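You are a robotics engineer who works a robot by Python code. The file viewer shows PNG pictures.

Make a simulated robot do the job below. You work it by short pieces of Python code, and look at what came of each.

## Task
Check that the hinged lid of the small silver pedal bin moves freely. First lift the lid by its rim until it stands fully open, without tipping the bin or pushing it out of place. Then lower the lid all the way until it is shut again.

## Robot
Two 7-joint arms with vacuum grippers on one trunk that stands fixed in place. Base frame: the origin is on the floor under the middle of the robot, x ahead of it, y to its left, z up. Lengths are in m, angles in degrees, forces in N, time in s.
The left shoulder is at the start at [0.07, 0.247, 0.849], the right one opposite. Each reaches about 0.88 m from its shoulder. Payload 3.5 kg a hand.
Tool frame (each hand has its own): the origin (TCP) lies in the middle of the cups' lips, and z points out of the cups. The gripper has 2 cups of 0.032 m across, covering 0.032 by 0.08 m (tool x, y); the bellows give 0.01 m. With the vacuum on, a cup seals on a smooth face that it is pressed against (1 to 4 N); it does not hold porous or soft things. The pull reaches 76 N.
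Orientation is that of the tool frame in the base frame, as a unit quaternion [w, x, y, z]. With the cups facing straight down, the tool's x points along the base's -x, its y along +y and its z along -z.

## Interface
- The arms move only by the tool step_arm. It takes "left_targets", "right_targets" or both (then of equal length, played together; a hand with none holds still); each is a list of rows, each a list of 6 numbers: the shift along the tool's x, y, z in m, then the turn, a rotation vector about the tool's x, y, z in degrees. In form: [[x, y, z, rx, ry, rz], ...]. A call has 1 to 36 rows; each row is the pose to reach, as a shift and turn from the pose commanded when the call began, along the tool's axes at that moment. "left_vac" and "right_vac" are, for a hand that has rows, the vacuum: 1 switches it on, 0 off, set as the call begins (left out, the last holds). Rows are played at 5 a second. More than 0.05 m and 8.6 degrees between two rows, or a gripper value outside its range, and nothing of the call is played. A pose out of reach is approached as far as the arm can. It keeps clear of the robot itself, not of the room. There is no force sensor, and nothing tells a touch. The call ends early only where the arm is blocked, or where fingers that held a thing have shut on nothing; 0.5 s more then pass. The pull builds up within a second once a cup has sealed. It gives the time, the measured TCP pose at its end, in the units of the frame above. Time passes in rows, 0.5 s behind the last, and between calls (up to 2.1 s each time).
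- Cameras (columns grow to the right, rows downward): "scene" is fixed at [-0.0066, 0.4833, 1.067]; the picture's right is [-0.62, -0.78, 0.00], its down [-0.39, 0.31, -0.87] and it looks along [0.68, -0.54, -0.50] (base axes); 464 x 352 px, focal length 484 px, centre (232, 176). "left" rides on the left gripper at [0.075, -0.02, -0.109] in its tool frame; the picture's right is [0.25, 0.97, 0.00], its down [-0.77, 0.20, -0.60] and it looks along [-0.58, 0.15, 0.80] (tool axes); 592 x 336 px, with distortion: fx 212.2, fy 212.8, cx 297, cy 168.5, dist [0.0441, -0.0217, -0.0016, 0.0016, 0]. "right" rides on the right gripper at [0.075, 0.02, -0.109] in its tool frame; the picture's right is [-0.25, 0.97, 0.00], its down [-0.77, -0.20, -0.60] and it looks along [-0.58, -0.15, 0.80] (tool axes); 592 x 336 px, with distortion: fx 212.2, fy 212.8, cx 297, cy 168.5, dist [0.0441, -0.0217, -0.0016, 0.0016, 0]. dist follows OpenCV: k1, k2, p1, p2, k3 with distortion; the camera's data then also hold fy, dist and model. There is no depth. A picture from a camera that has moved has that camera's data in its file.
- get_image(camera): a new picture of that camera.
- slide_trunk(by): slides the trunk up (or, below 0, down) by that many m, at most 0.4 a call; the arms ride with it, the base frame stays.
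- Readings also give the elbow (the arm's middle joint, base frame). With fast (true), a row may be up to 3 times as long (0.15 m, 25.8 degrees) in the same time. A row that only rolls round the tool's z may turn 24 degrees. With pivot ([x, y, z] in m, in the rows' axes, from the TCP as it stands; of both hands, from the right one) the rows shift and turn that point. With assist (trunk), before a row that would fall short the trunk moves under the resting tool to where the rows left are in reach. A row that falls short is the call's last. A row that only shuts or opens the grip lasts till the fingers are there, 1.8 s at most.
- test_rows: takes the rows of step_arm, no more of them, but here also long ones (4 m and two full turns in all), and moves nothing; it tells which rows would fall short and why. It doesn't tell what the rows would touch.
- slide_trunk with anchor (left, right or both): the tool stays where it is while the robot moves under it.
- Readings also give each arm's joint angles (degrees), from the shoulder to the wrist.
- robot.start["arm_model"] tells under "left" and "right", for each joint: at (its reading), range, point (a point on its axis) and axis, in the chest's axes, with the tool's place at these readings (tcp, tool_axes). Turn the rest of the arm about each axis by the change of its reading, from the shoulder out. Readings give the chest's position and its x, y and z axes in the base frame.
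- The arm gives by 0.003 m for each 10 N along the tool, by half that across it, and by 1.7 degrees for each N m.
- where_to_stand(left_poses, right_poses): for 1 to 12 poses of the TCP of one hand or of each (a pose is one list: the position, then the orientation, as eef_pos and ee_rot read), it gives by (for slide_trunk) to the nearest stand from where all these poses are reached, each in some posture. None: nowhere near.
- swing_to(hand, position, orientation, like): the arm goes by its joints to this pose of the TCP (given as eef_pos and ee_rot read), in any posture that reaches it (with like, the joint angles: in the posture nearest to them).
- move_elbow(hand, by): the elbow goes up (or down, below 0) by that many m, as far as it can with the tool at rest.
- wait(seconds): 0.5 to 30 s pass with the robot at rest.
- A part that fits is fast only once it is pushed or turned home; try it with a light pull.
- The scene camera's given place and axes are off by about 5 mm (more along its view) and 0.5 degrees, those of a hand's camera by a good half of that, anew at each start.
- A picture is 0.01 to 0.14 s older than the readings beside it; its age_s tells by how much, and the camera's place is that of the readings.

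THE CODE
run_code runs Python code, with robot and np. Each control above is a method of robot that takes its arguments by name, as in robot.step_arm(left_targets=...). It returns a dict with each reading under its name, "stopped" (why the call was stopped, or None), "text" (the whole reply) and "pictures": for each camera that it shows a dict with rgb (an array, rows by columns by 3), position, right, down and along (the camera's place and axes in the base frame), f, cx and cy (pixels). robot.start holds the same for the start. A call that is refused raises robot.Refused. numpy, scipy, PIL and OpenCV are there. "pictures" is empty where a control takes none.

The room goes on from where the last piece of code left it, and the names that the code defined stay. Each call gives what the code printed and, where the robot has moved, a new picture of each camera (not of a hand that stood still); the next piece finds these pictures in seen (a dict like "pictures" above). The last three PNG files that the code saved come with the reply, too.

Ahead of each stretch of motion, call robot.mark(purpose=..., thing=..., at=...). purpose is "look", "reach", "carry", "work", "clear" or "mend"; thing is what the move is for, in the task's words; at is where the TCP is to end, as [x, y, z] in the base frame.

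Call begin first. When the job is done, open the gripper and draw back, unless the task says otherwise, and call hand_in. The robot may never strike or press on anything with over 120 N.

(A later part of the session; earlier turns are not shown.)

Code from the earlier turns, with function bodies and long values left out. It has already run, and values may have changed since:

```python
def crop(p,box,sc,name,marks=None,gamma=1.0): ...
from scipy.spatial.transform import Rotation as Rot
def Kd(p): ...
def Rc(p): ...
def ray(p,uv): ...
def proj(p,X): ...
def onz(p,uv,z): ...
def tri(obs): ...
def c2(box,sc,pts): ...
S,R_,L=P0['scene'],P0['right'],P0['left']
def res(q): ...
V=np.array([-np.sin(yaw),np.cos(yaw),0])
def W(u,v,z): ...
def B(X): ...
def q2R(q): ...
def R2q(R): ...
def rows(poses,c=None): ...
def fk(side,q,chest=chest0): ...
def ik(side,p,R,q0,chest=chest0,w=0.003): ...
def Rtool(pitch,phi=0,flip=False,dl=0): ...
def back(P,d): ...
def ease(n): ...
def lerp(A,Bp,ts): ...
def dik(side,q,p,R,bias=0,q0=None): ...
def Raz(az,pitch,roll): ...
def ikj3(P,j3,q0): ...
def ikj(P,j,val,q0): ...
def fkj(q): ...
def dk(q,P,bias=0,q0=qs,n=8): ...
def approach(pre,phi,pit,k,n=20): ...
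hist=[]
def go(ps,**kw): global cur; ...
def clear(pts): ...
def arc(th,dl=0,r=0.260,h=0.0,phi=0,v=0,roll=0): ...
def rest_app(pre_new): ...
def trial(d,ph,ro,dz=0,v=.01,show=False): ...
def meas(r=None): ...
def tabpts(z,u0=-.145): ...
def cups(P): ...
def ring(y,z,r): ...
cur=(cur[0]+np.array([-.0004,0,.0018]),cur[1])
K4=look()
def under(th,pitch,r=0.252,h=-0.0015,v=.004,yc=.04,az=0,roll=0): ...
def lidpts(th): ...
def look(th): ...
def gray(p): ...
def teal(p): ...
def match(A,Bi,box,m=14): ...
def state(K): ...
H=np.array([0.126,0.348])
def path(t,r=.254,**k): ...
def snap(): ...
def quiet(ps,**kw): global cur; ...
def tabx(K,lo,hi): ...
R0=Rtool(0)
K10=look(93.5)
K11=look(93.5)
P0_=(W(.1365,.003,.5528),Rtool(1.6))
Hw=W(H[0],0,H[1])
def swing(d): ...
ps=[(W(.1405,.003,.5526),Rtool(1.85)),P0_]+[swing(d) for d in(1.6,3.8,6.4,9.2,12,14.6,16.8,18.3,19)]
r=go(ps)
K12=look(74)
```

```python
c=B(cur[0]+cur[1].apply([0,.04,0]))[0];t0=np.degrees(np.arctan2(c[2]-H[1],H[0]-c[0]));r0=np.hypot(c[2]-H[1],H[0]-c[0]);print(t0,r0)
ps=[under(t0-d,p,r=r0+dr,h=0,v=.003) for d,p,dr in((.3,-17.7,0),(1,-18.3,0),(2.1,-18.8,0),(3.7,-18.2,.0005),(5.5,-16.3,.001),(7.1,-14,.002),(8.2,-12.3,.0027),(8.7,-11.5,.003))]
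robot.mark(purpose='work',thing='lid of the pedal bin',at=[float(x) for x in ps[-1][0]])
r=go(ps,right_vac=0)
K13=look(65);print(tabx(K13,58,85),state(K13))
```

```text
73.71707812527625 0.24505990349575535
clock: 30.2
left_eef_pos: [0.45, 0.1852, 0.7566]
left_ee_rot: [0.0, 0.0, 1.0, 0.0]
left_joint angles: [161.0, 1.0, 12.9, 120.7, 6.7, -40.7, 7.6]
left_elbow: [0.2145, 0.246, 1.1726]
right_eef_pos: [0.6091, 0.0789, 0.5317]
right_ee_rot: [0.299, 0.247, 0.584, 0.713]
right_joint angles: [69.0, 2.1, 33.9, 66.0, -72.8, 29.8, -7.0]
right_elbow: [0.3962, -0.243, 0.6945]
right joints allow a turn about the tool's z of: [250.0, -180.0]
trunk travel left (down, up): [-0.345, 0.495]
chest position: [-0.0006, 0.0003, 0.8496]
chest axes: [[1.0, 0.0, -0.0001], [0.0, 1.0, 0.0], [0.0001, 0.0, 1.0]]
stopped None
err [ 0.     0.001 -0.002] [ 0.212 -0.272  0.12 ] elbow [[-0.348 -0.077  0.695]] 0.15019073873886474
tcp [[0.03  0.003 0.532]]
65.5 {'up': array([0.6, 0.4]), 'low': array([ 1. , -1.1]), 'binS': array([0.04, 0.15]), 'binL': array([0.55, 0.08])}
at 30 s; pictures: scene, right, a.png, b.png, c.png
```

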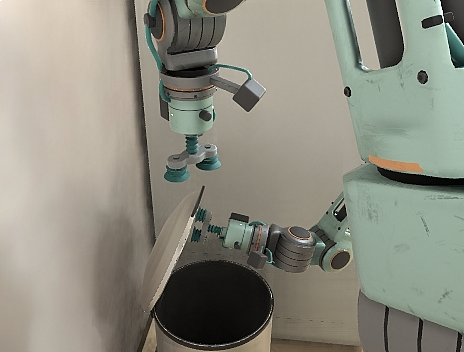

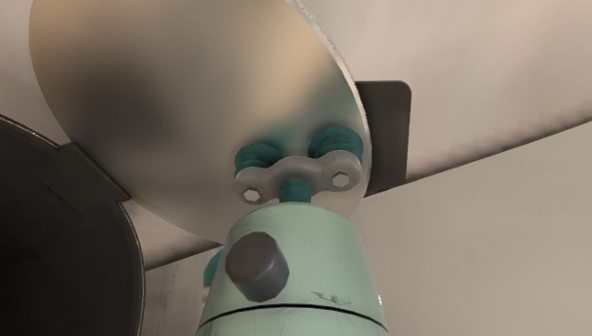

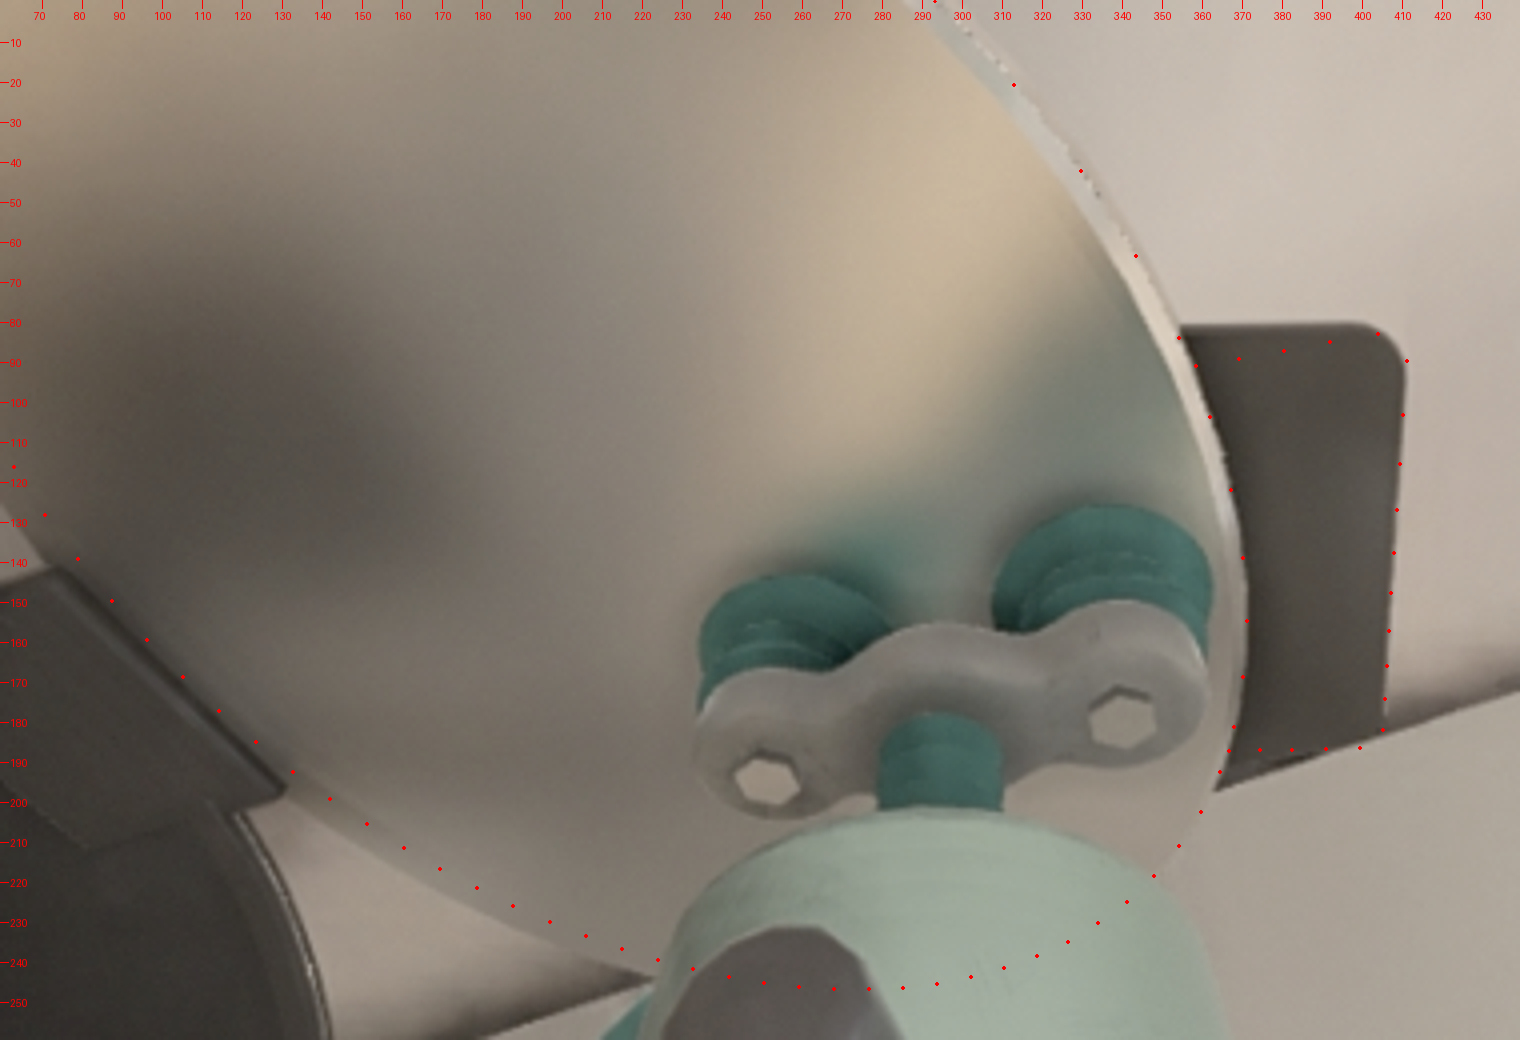

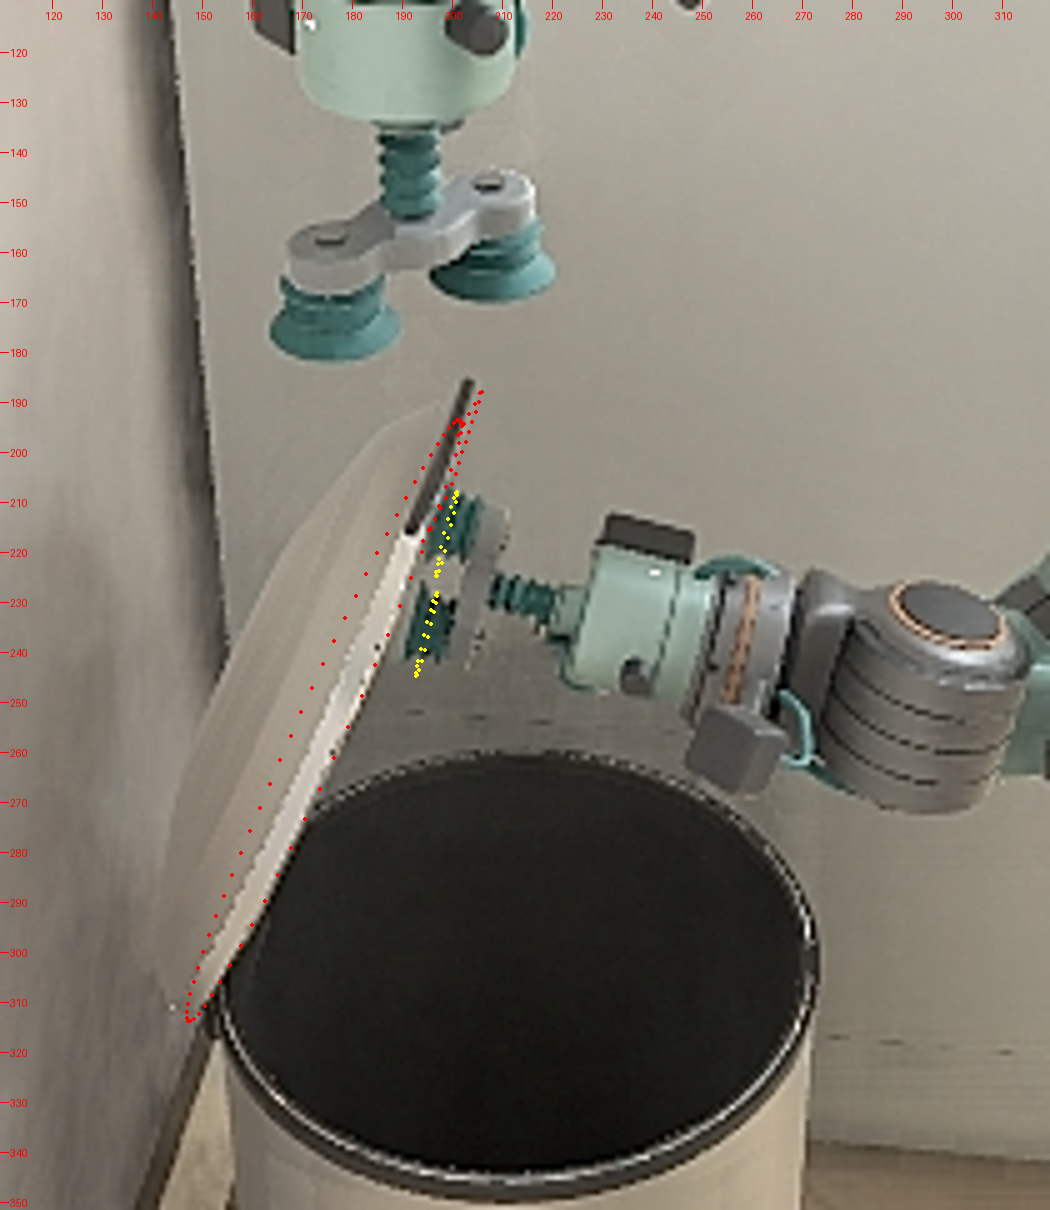

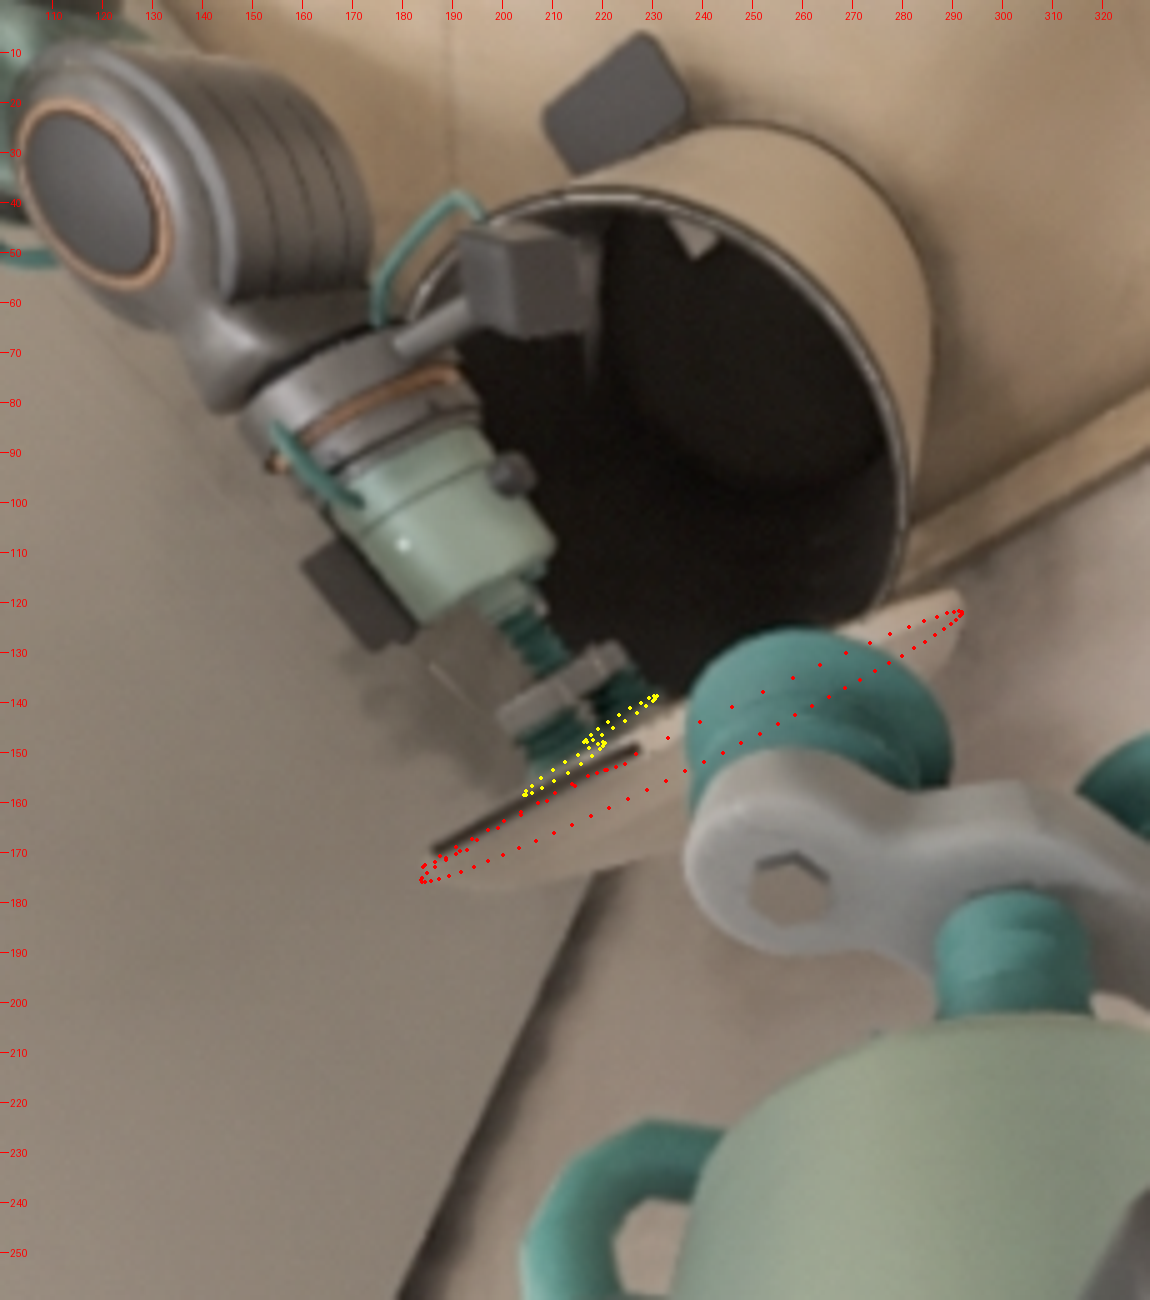

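```python
def down(t):
    return under(t,np.interp(t,[0,20,40,52,65],[13,13,7,0,-11.5]),r=np.interp(t,[0,30,45,65],[.258,.258,.257,.248]),h=0,v=.003,az=np.interp(t,[5,32,65],[0,-5,0]))
ps=[down(65-56*e) for e in ease(19)]
q=np.array(hist[-1]['right_joint angles']);cl=[];j5=[];rimd=[]
for P in ps:
    q,pts=dk(q,P);cl.append(clear(pts));j5.append(q[4])
    loc=P[1].inv().apply(W(-.125,0,.348)-P[0]);rimd.append(loc[1:])
print(np.array(cl),min(j5));print(np.array(rimd).T)
tx=robot.test_rows(right_targets=rows(ps,cur))['text'];print(tx)
if min(cl)>.088 and 'every' in tx:
    robot.mark(purpose='work',thing='lid of the pedal bin',at=[float(x) for x in ps[-1][0]])
    r=go(ps)
    K14=snap();print(state(K14),B(meas()[0]))
    crop(K14['right'],(200,20,440,230),6,'a.png',gamma=.7);crop(K14['scene'],(235,250,335,345),10,'b.png',gamma=.8)
```

```text
[0.144 0.138 0.131 0.124 0.117 0.111 0.107 0.104 0.103 0.103 0.105 0.105 0.107 0.109 0.114 0.118 0.122 0.126 0.128] -74.11333759630239
[[-0.154 -0.157 -0.16  -0.162 -0.161 -0.158 -0.151 -0.14  -0.127 -0.112 -0.096 -0.079 -0.063 -0.048 -0.034 -0.022 -0.012 -0.004  0.002]
 [-0.179 -0.166 -0.149 -0.13  -0.108 -0.086 -0.066 -0.046 -0.03  -0.017 -0.007  0.001  0.008  0.012  0.013  0.013  0.013  0.013  0.013]]
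every row is in reach
clock: 34.3
left_eef_pos: [0.4501, 0.1852, 0.7566]
left_ee_rot: [0.0, 0.0, 1.0, 0.0]
left_joint angles: [161.0, 1.0, 12.9, 120.7, 6.7, -40.8, 7.6]
left_elbow: [0.2145, 0.246, 1.1726]
right_eef_pos: [0.4907, -0.0403, 0.3478]
right_ee_rot: [0.243, 0.307, 0.721, 0.572]
right_joint angles: [58.4, 14.7, 26.2, 77.6, -68.8, 27.7, -14.4]
right_elbow: [0.3533, -0.3245, 0.6438]
right joints allow a turn about the tool's z of: [250.0, -170.0]
trunk travel left (down, up): [-0.345, 0.495]
chest position: [-0.0005, 0.0002, 0.8494]
chest axes: [[1.0, 0.0, -0.0002], [0.0, 1.0, 0.0001], [0.0002, -0.0001, 1.0]]
stopped None
err [ 0.001 -0.001 -0.002] [0.167 0.058 0.034] elbow [[-0.435 -0.105  0.644]] 0.12676412796038522
{'up': array([-3.1, -1.4]), 'low': array([-2.,  2.]), 'binS': array([-8,  8]), 'binL': array([-8,  8])} [[-0.138  0.001  0.348]]
at 34 s; pictures: scene, right, a.png, b.png
```

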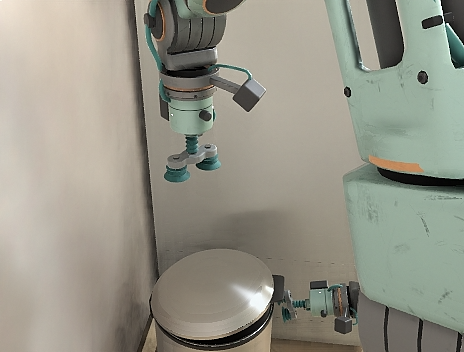

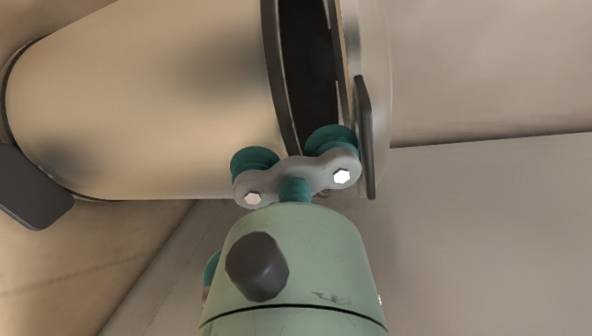

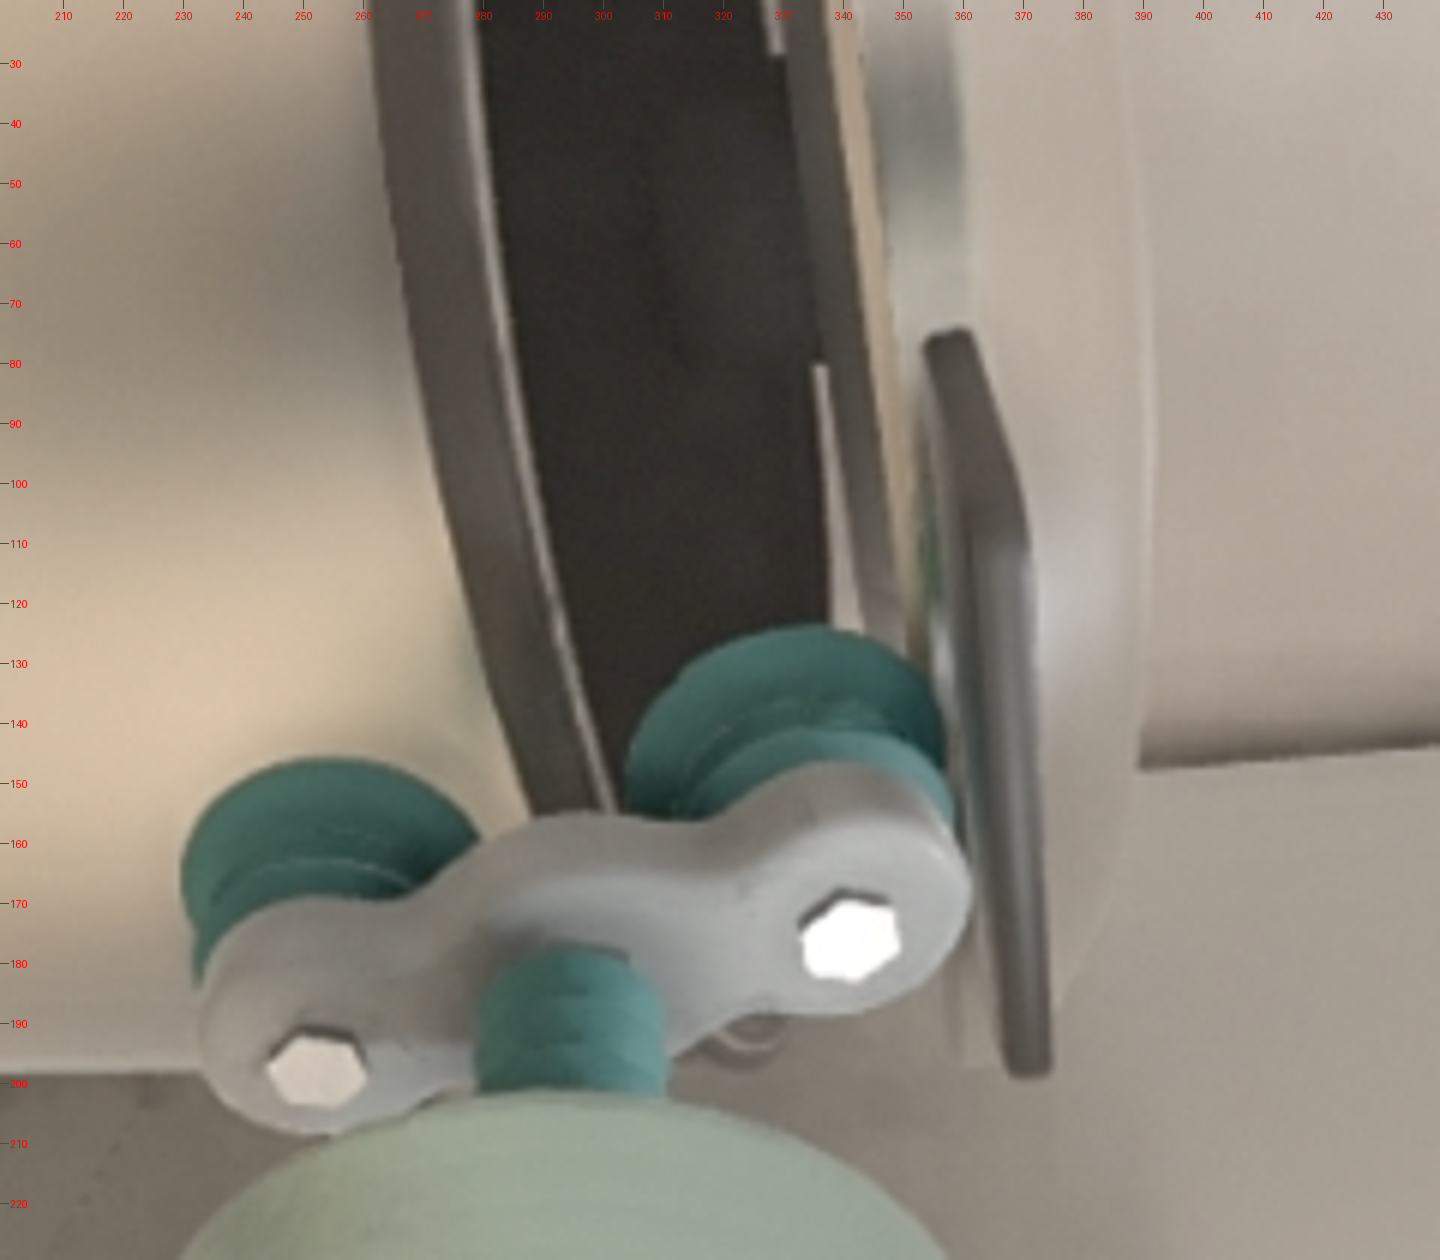

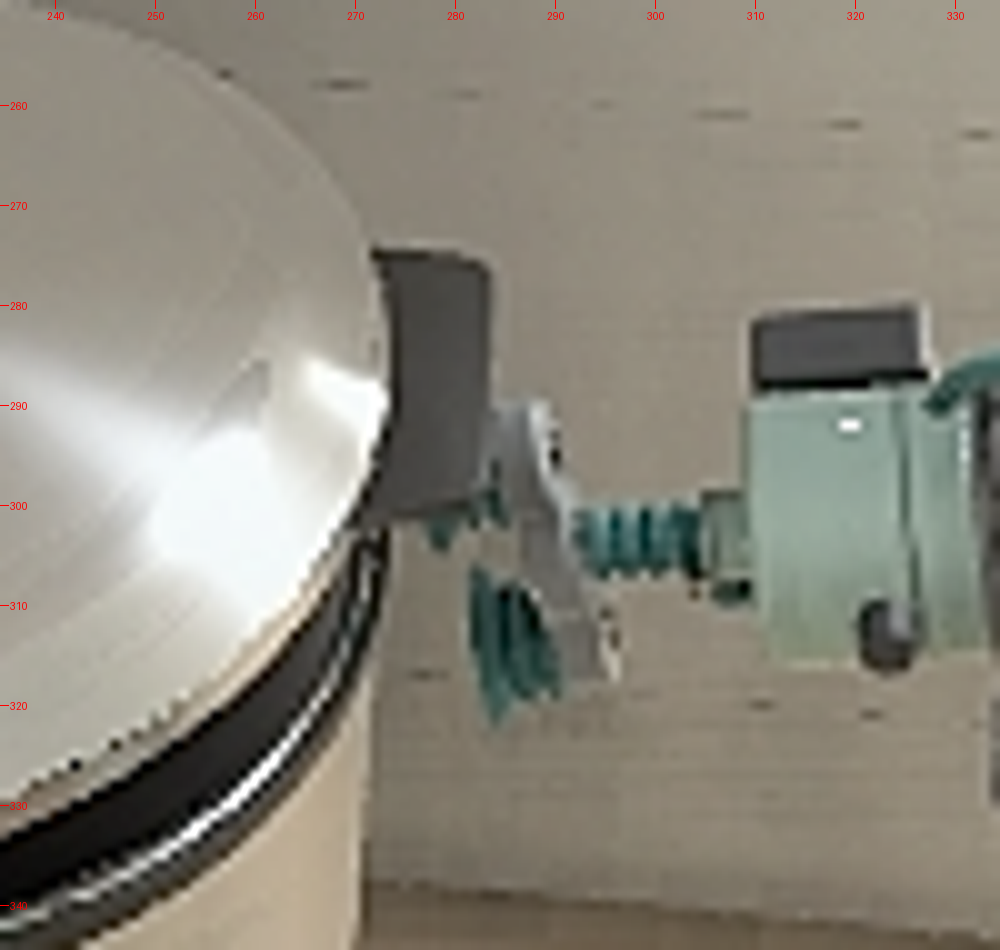

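```python
ps=[under(t,13,r=.2585,h=0,v=.003) for t in(8.2,6.8,5.2,3.7,2.4,1.4,.6,-.2,-.9,-1.4)]
robot.mark(purpose='work',thing='lid of the pedal bin',at=[float(x) for x in ps[-1][0]])
r=go(ps)
K15=snap();print(state(K15),B(meas()[0]))
print('lid vs start',match(gray(S),gray(K15['scene']),(145,250,272,346),5),match(gray(K4['scene']),gray(K15['scene']),(268,283,287,303),5))
crop(K15['right'],(205,40,400,215),7,'a.png',gamma=.7);crop(K15['scene'],(135,240,300,352),8,'b.png',gamma=.8)
b=B(cur[0])[0]
outp=[(W(b[0]-.11*e,b[1]-.005*e,b[2]+.03*e**2),Rtool(13+9*e**2)) for e in ease(8)]
q=np.array(hist[-1]['right_joint angles'])
for P in outp:
    q,pts=dk(q,P);print(q.round(0),clear(pts).round(3))
print(robot.test_rows(right_targets=rows(outp,cur))['text'])
```

```text
clock: 36.6
left_eef_pos: [0.45, 0.1852, 0.7566]
left_ee_rot: [0.0, 0.0, 1.0, 0.0]
left_joint angles: [161.0, 1.0, 12.9, 120.7, 6.7, -40.8, 7.6]
left_elbow: [0.2145, 0.246, 1.1726]
right_eef_pos: [0.4875, -0.0411, 0.3024]
right_ee_rot: [0.242, 0.304, 0.722, 0.573]
right_joint angles: [50.9, 12.3, 27.2, 63.9, -67.2, 24.1, -8.4]
right_elbow: [0.3273, -0.3094, 0.607]
right joints allow a turn about the tool's z of: [250.0, -200.0]
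trunk travel left (down, up): [-0.345, 0.495]
chest position: [-0.0006, 0.0003, 0.8494]
chest axes: [[1.0, 0.0, -0.0001], [0.0, 1.0, 0.0], [0.0001, 0.0, 1.0]]
stopped None
err [ 0.  0. -0.] [ 0.101 -0.321  0.012] elbow [[-0.443 -0.076  0.607]] 0.15761308623010106
{'up': array([ 0.1, -1.1]), 'low': array([-0.2,  0.2]), 'binS': array([-8, -8]), 'binL': array([-8,  8])} [[-0.141  0.003  0.302]]
lid vs start [-0.054  0.145] [-0.121  0.43 ]
[ 51.  13.  27.  65. -69.  24. -10.] 0.155
[ 51.  14.  26.  67. -70.  24. -11.] 0.153
[ 52.  16.  24.  71. -72.  24. -13.] 0.148
[ 53.  18.  23.  75. -73.  25. -16.] 0.142
[ 55.  19.  21.  80. -74.  25. -18.] 0.136
[ 57.  21.  20.  85. -75.  26. -21.] 0.13
[ 58.  22.  18.  89. -75.  26. -22.] 0.126
[ 59.  23.  17.  92. -74.  27. -23.] 0.123
every row is in reach
at 37 s; pictures: scene, right, a.png, b.png
```

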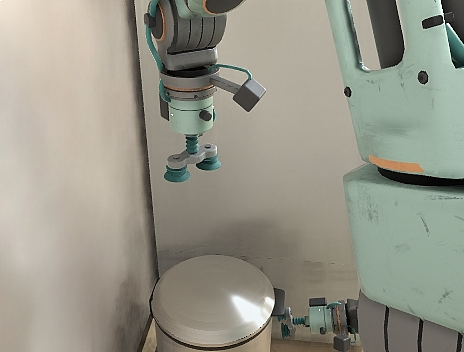

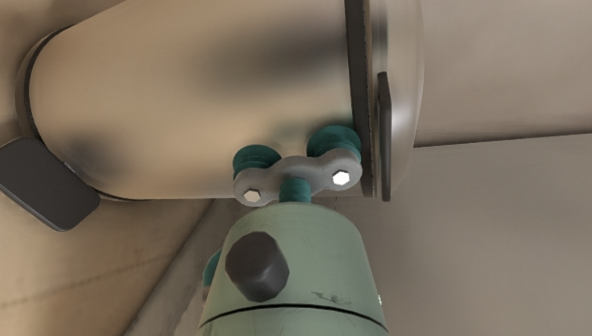

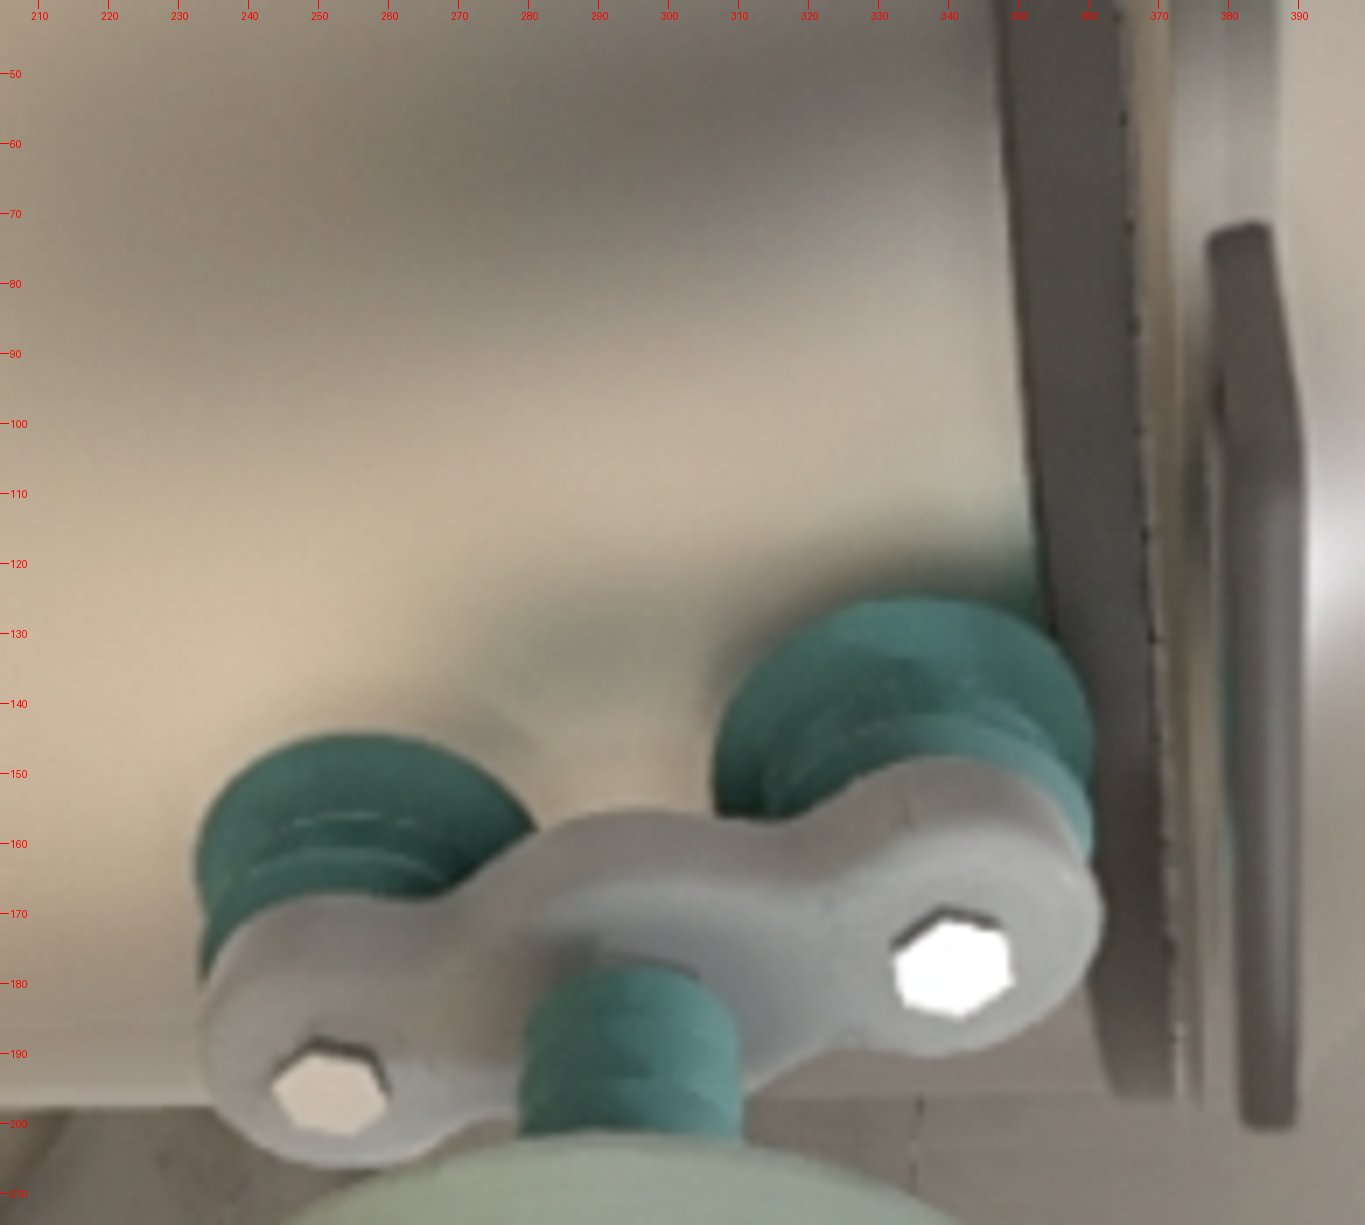

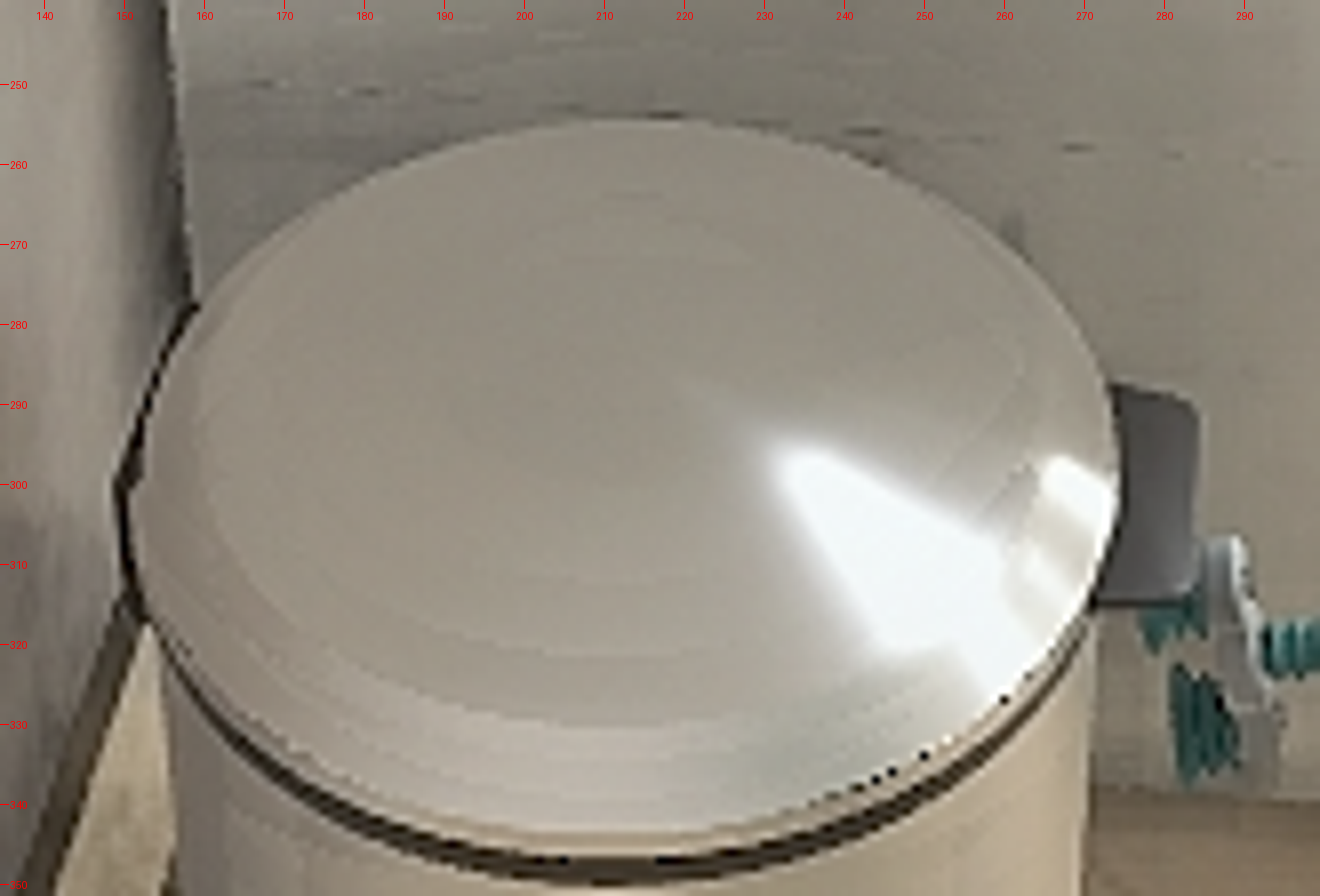

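```python
outp=[(W(b[0]-.135*e,b[1]-.005*e,b[2]+.025*e**2),Rtool(13+10*e**2)) for e in ease(8)]
q=np.array(hist[-1]['right_joint angles']);cl=[]
for P in outp:
    q,pts=dk(q,P);cl.append(clear(pts))
tx=robot.test_rows(right_targets=rows(outp,cur))['text'];print(tx,min(cl))
if 'every' in tx and min(cl)>.1:
    robot.mark(purpose='clear',thing='lid of the pedal bin',at=[float(x) for x in outp[-1][0]])
    r=go(outp,right_vac=0)
    K16=snap();print('lid vs start',match(gray(S),gray(K16['scene']),(145,250,290,346),5))
    crop(K16['left'],(160,0,300,155),6,'c.png',gamma=.8)
```

```text
every row is in reach 0.13075509113776967
clock: 38.7
left_eef_pos: [0.45, 0.1851, 0.7566]
left_ee_rot: [0.0, 0.0, 1.0, 0.0]
left_joint angles: [161.0, 1.0, 12.9, 120.7, 6.7, -40.8, 7.6]
left_elbow: [0.2145, 0.246, 1.1726]
right_eef_pos: [0.3937, -0.1401, 0.3262]
right_ee_rot: [0.214, 0.32, 0.769, 0.511]
right_joint angles: [56.0, 29.7, 23.3, 93.6, -70.7, 20.9, -27.8]
right_elbow: [0.3121, -0.4137, 0.6482]
right joints allow a turn about the tool's z of: [220.0, -150.0]
trunk travel left (down, up): [-0.345, 0.495]
chest position: [-0.0006, 0.0002, 0.8492]
chest axes: [[1.0, 0.0, -0.0001], [0.0, 1.0, 0.0001], [0.0001, -0.0001, 1.0]]
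stopped None
err [-0.001 -0.    -0.002] [-0.258  0.076 -0.162] elbow [[-0.527 -0.139  0.648]] 0.1498403940052342
lid vs start [-0.026  0.156]
at 39 s; pictures: scene, right, c.png
```

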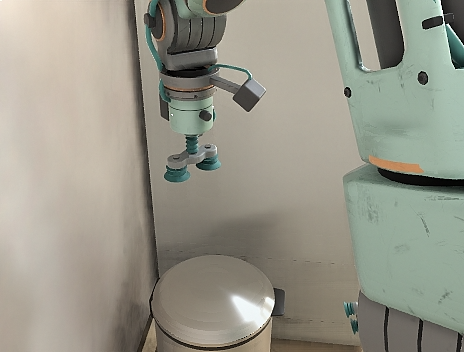

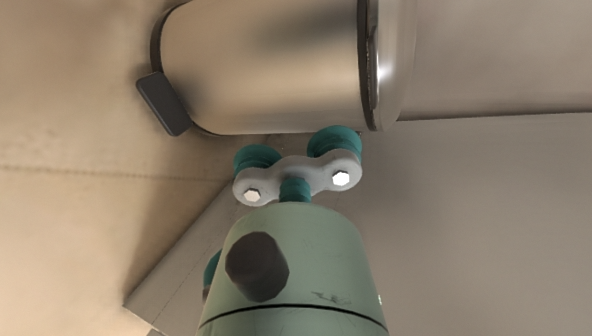

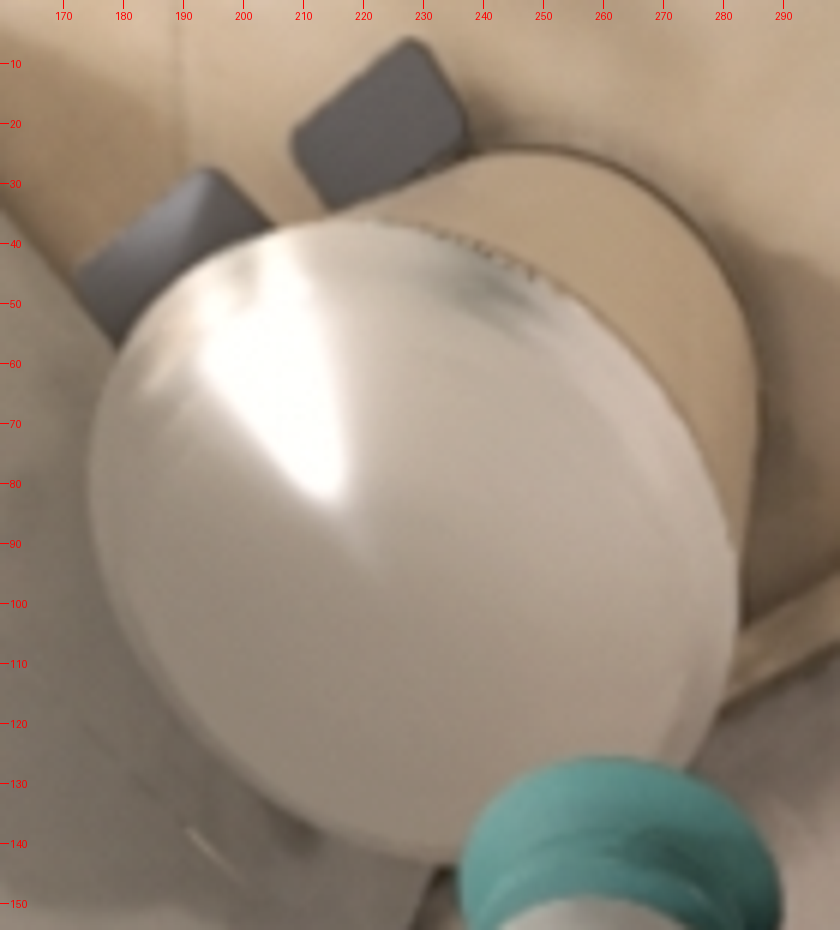

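Request:
hand_in()

```text
Handed in.
```

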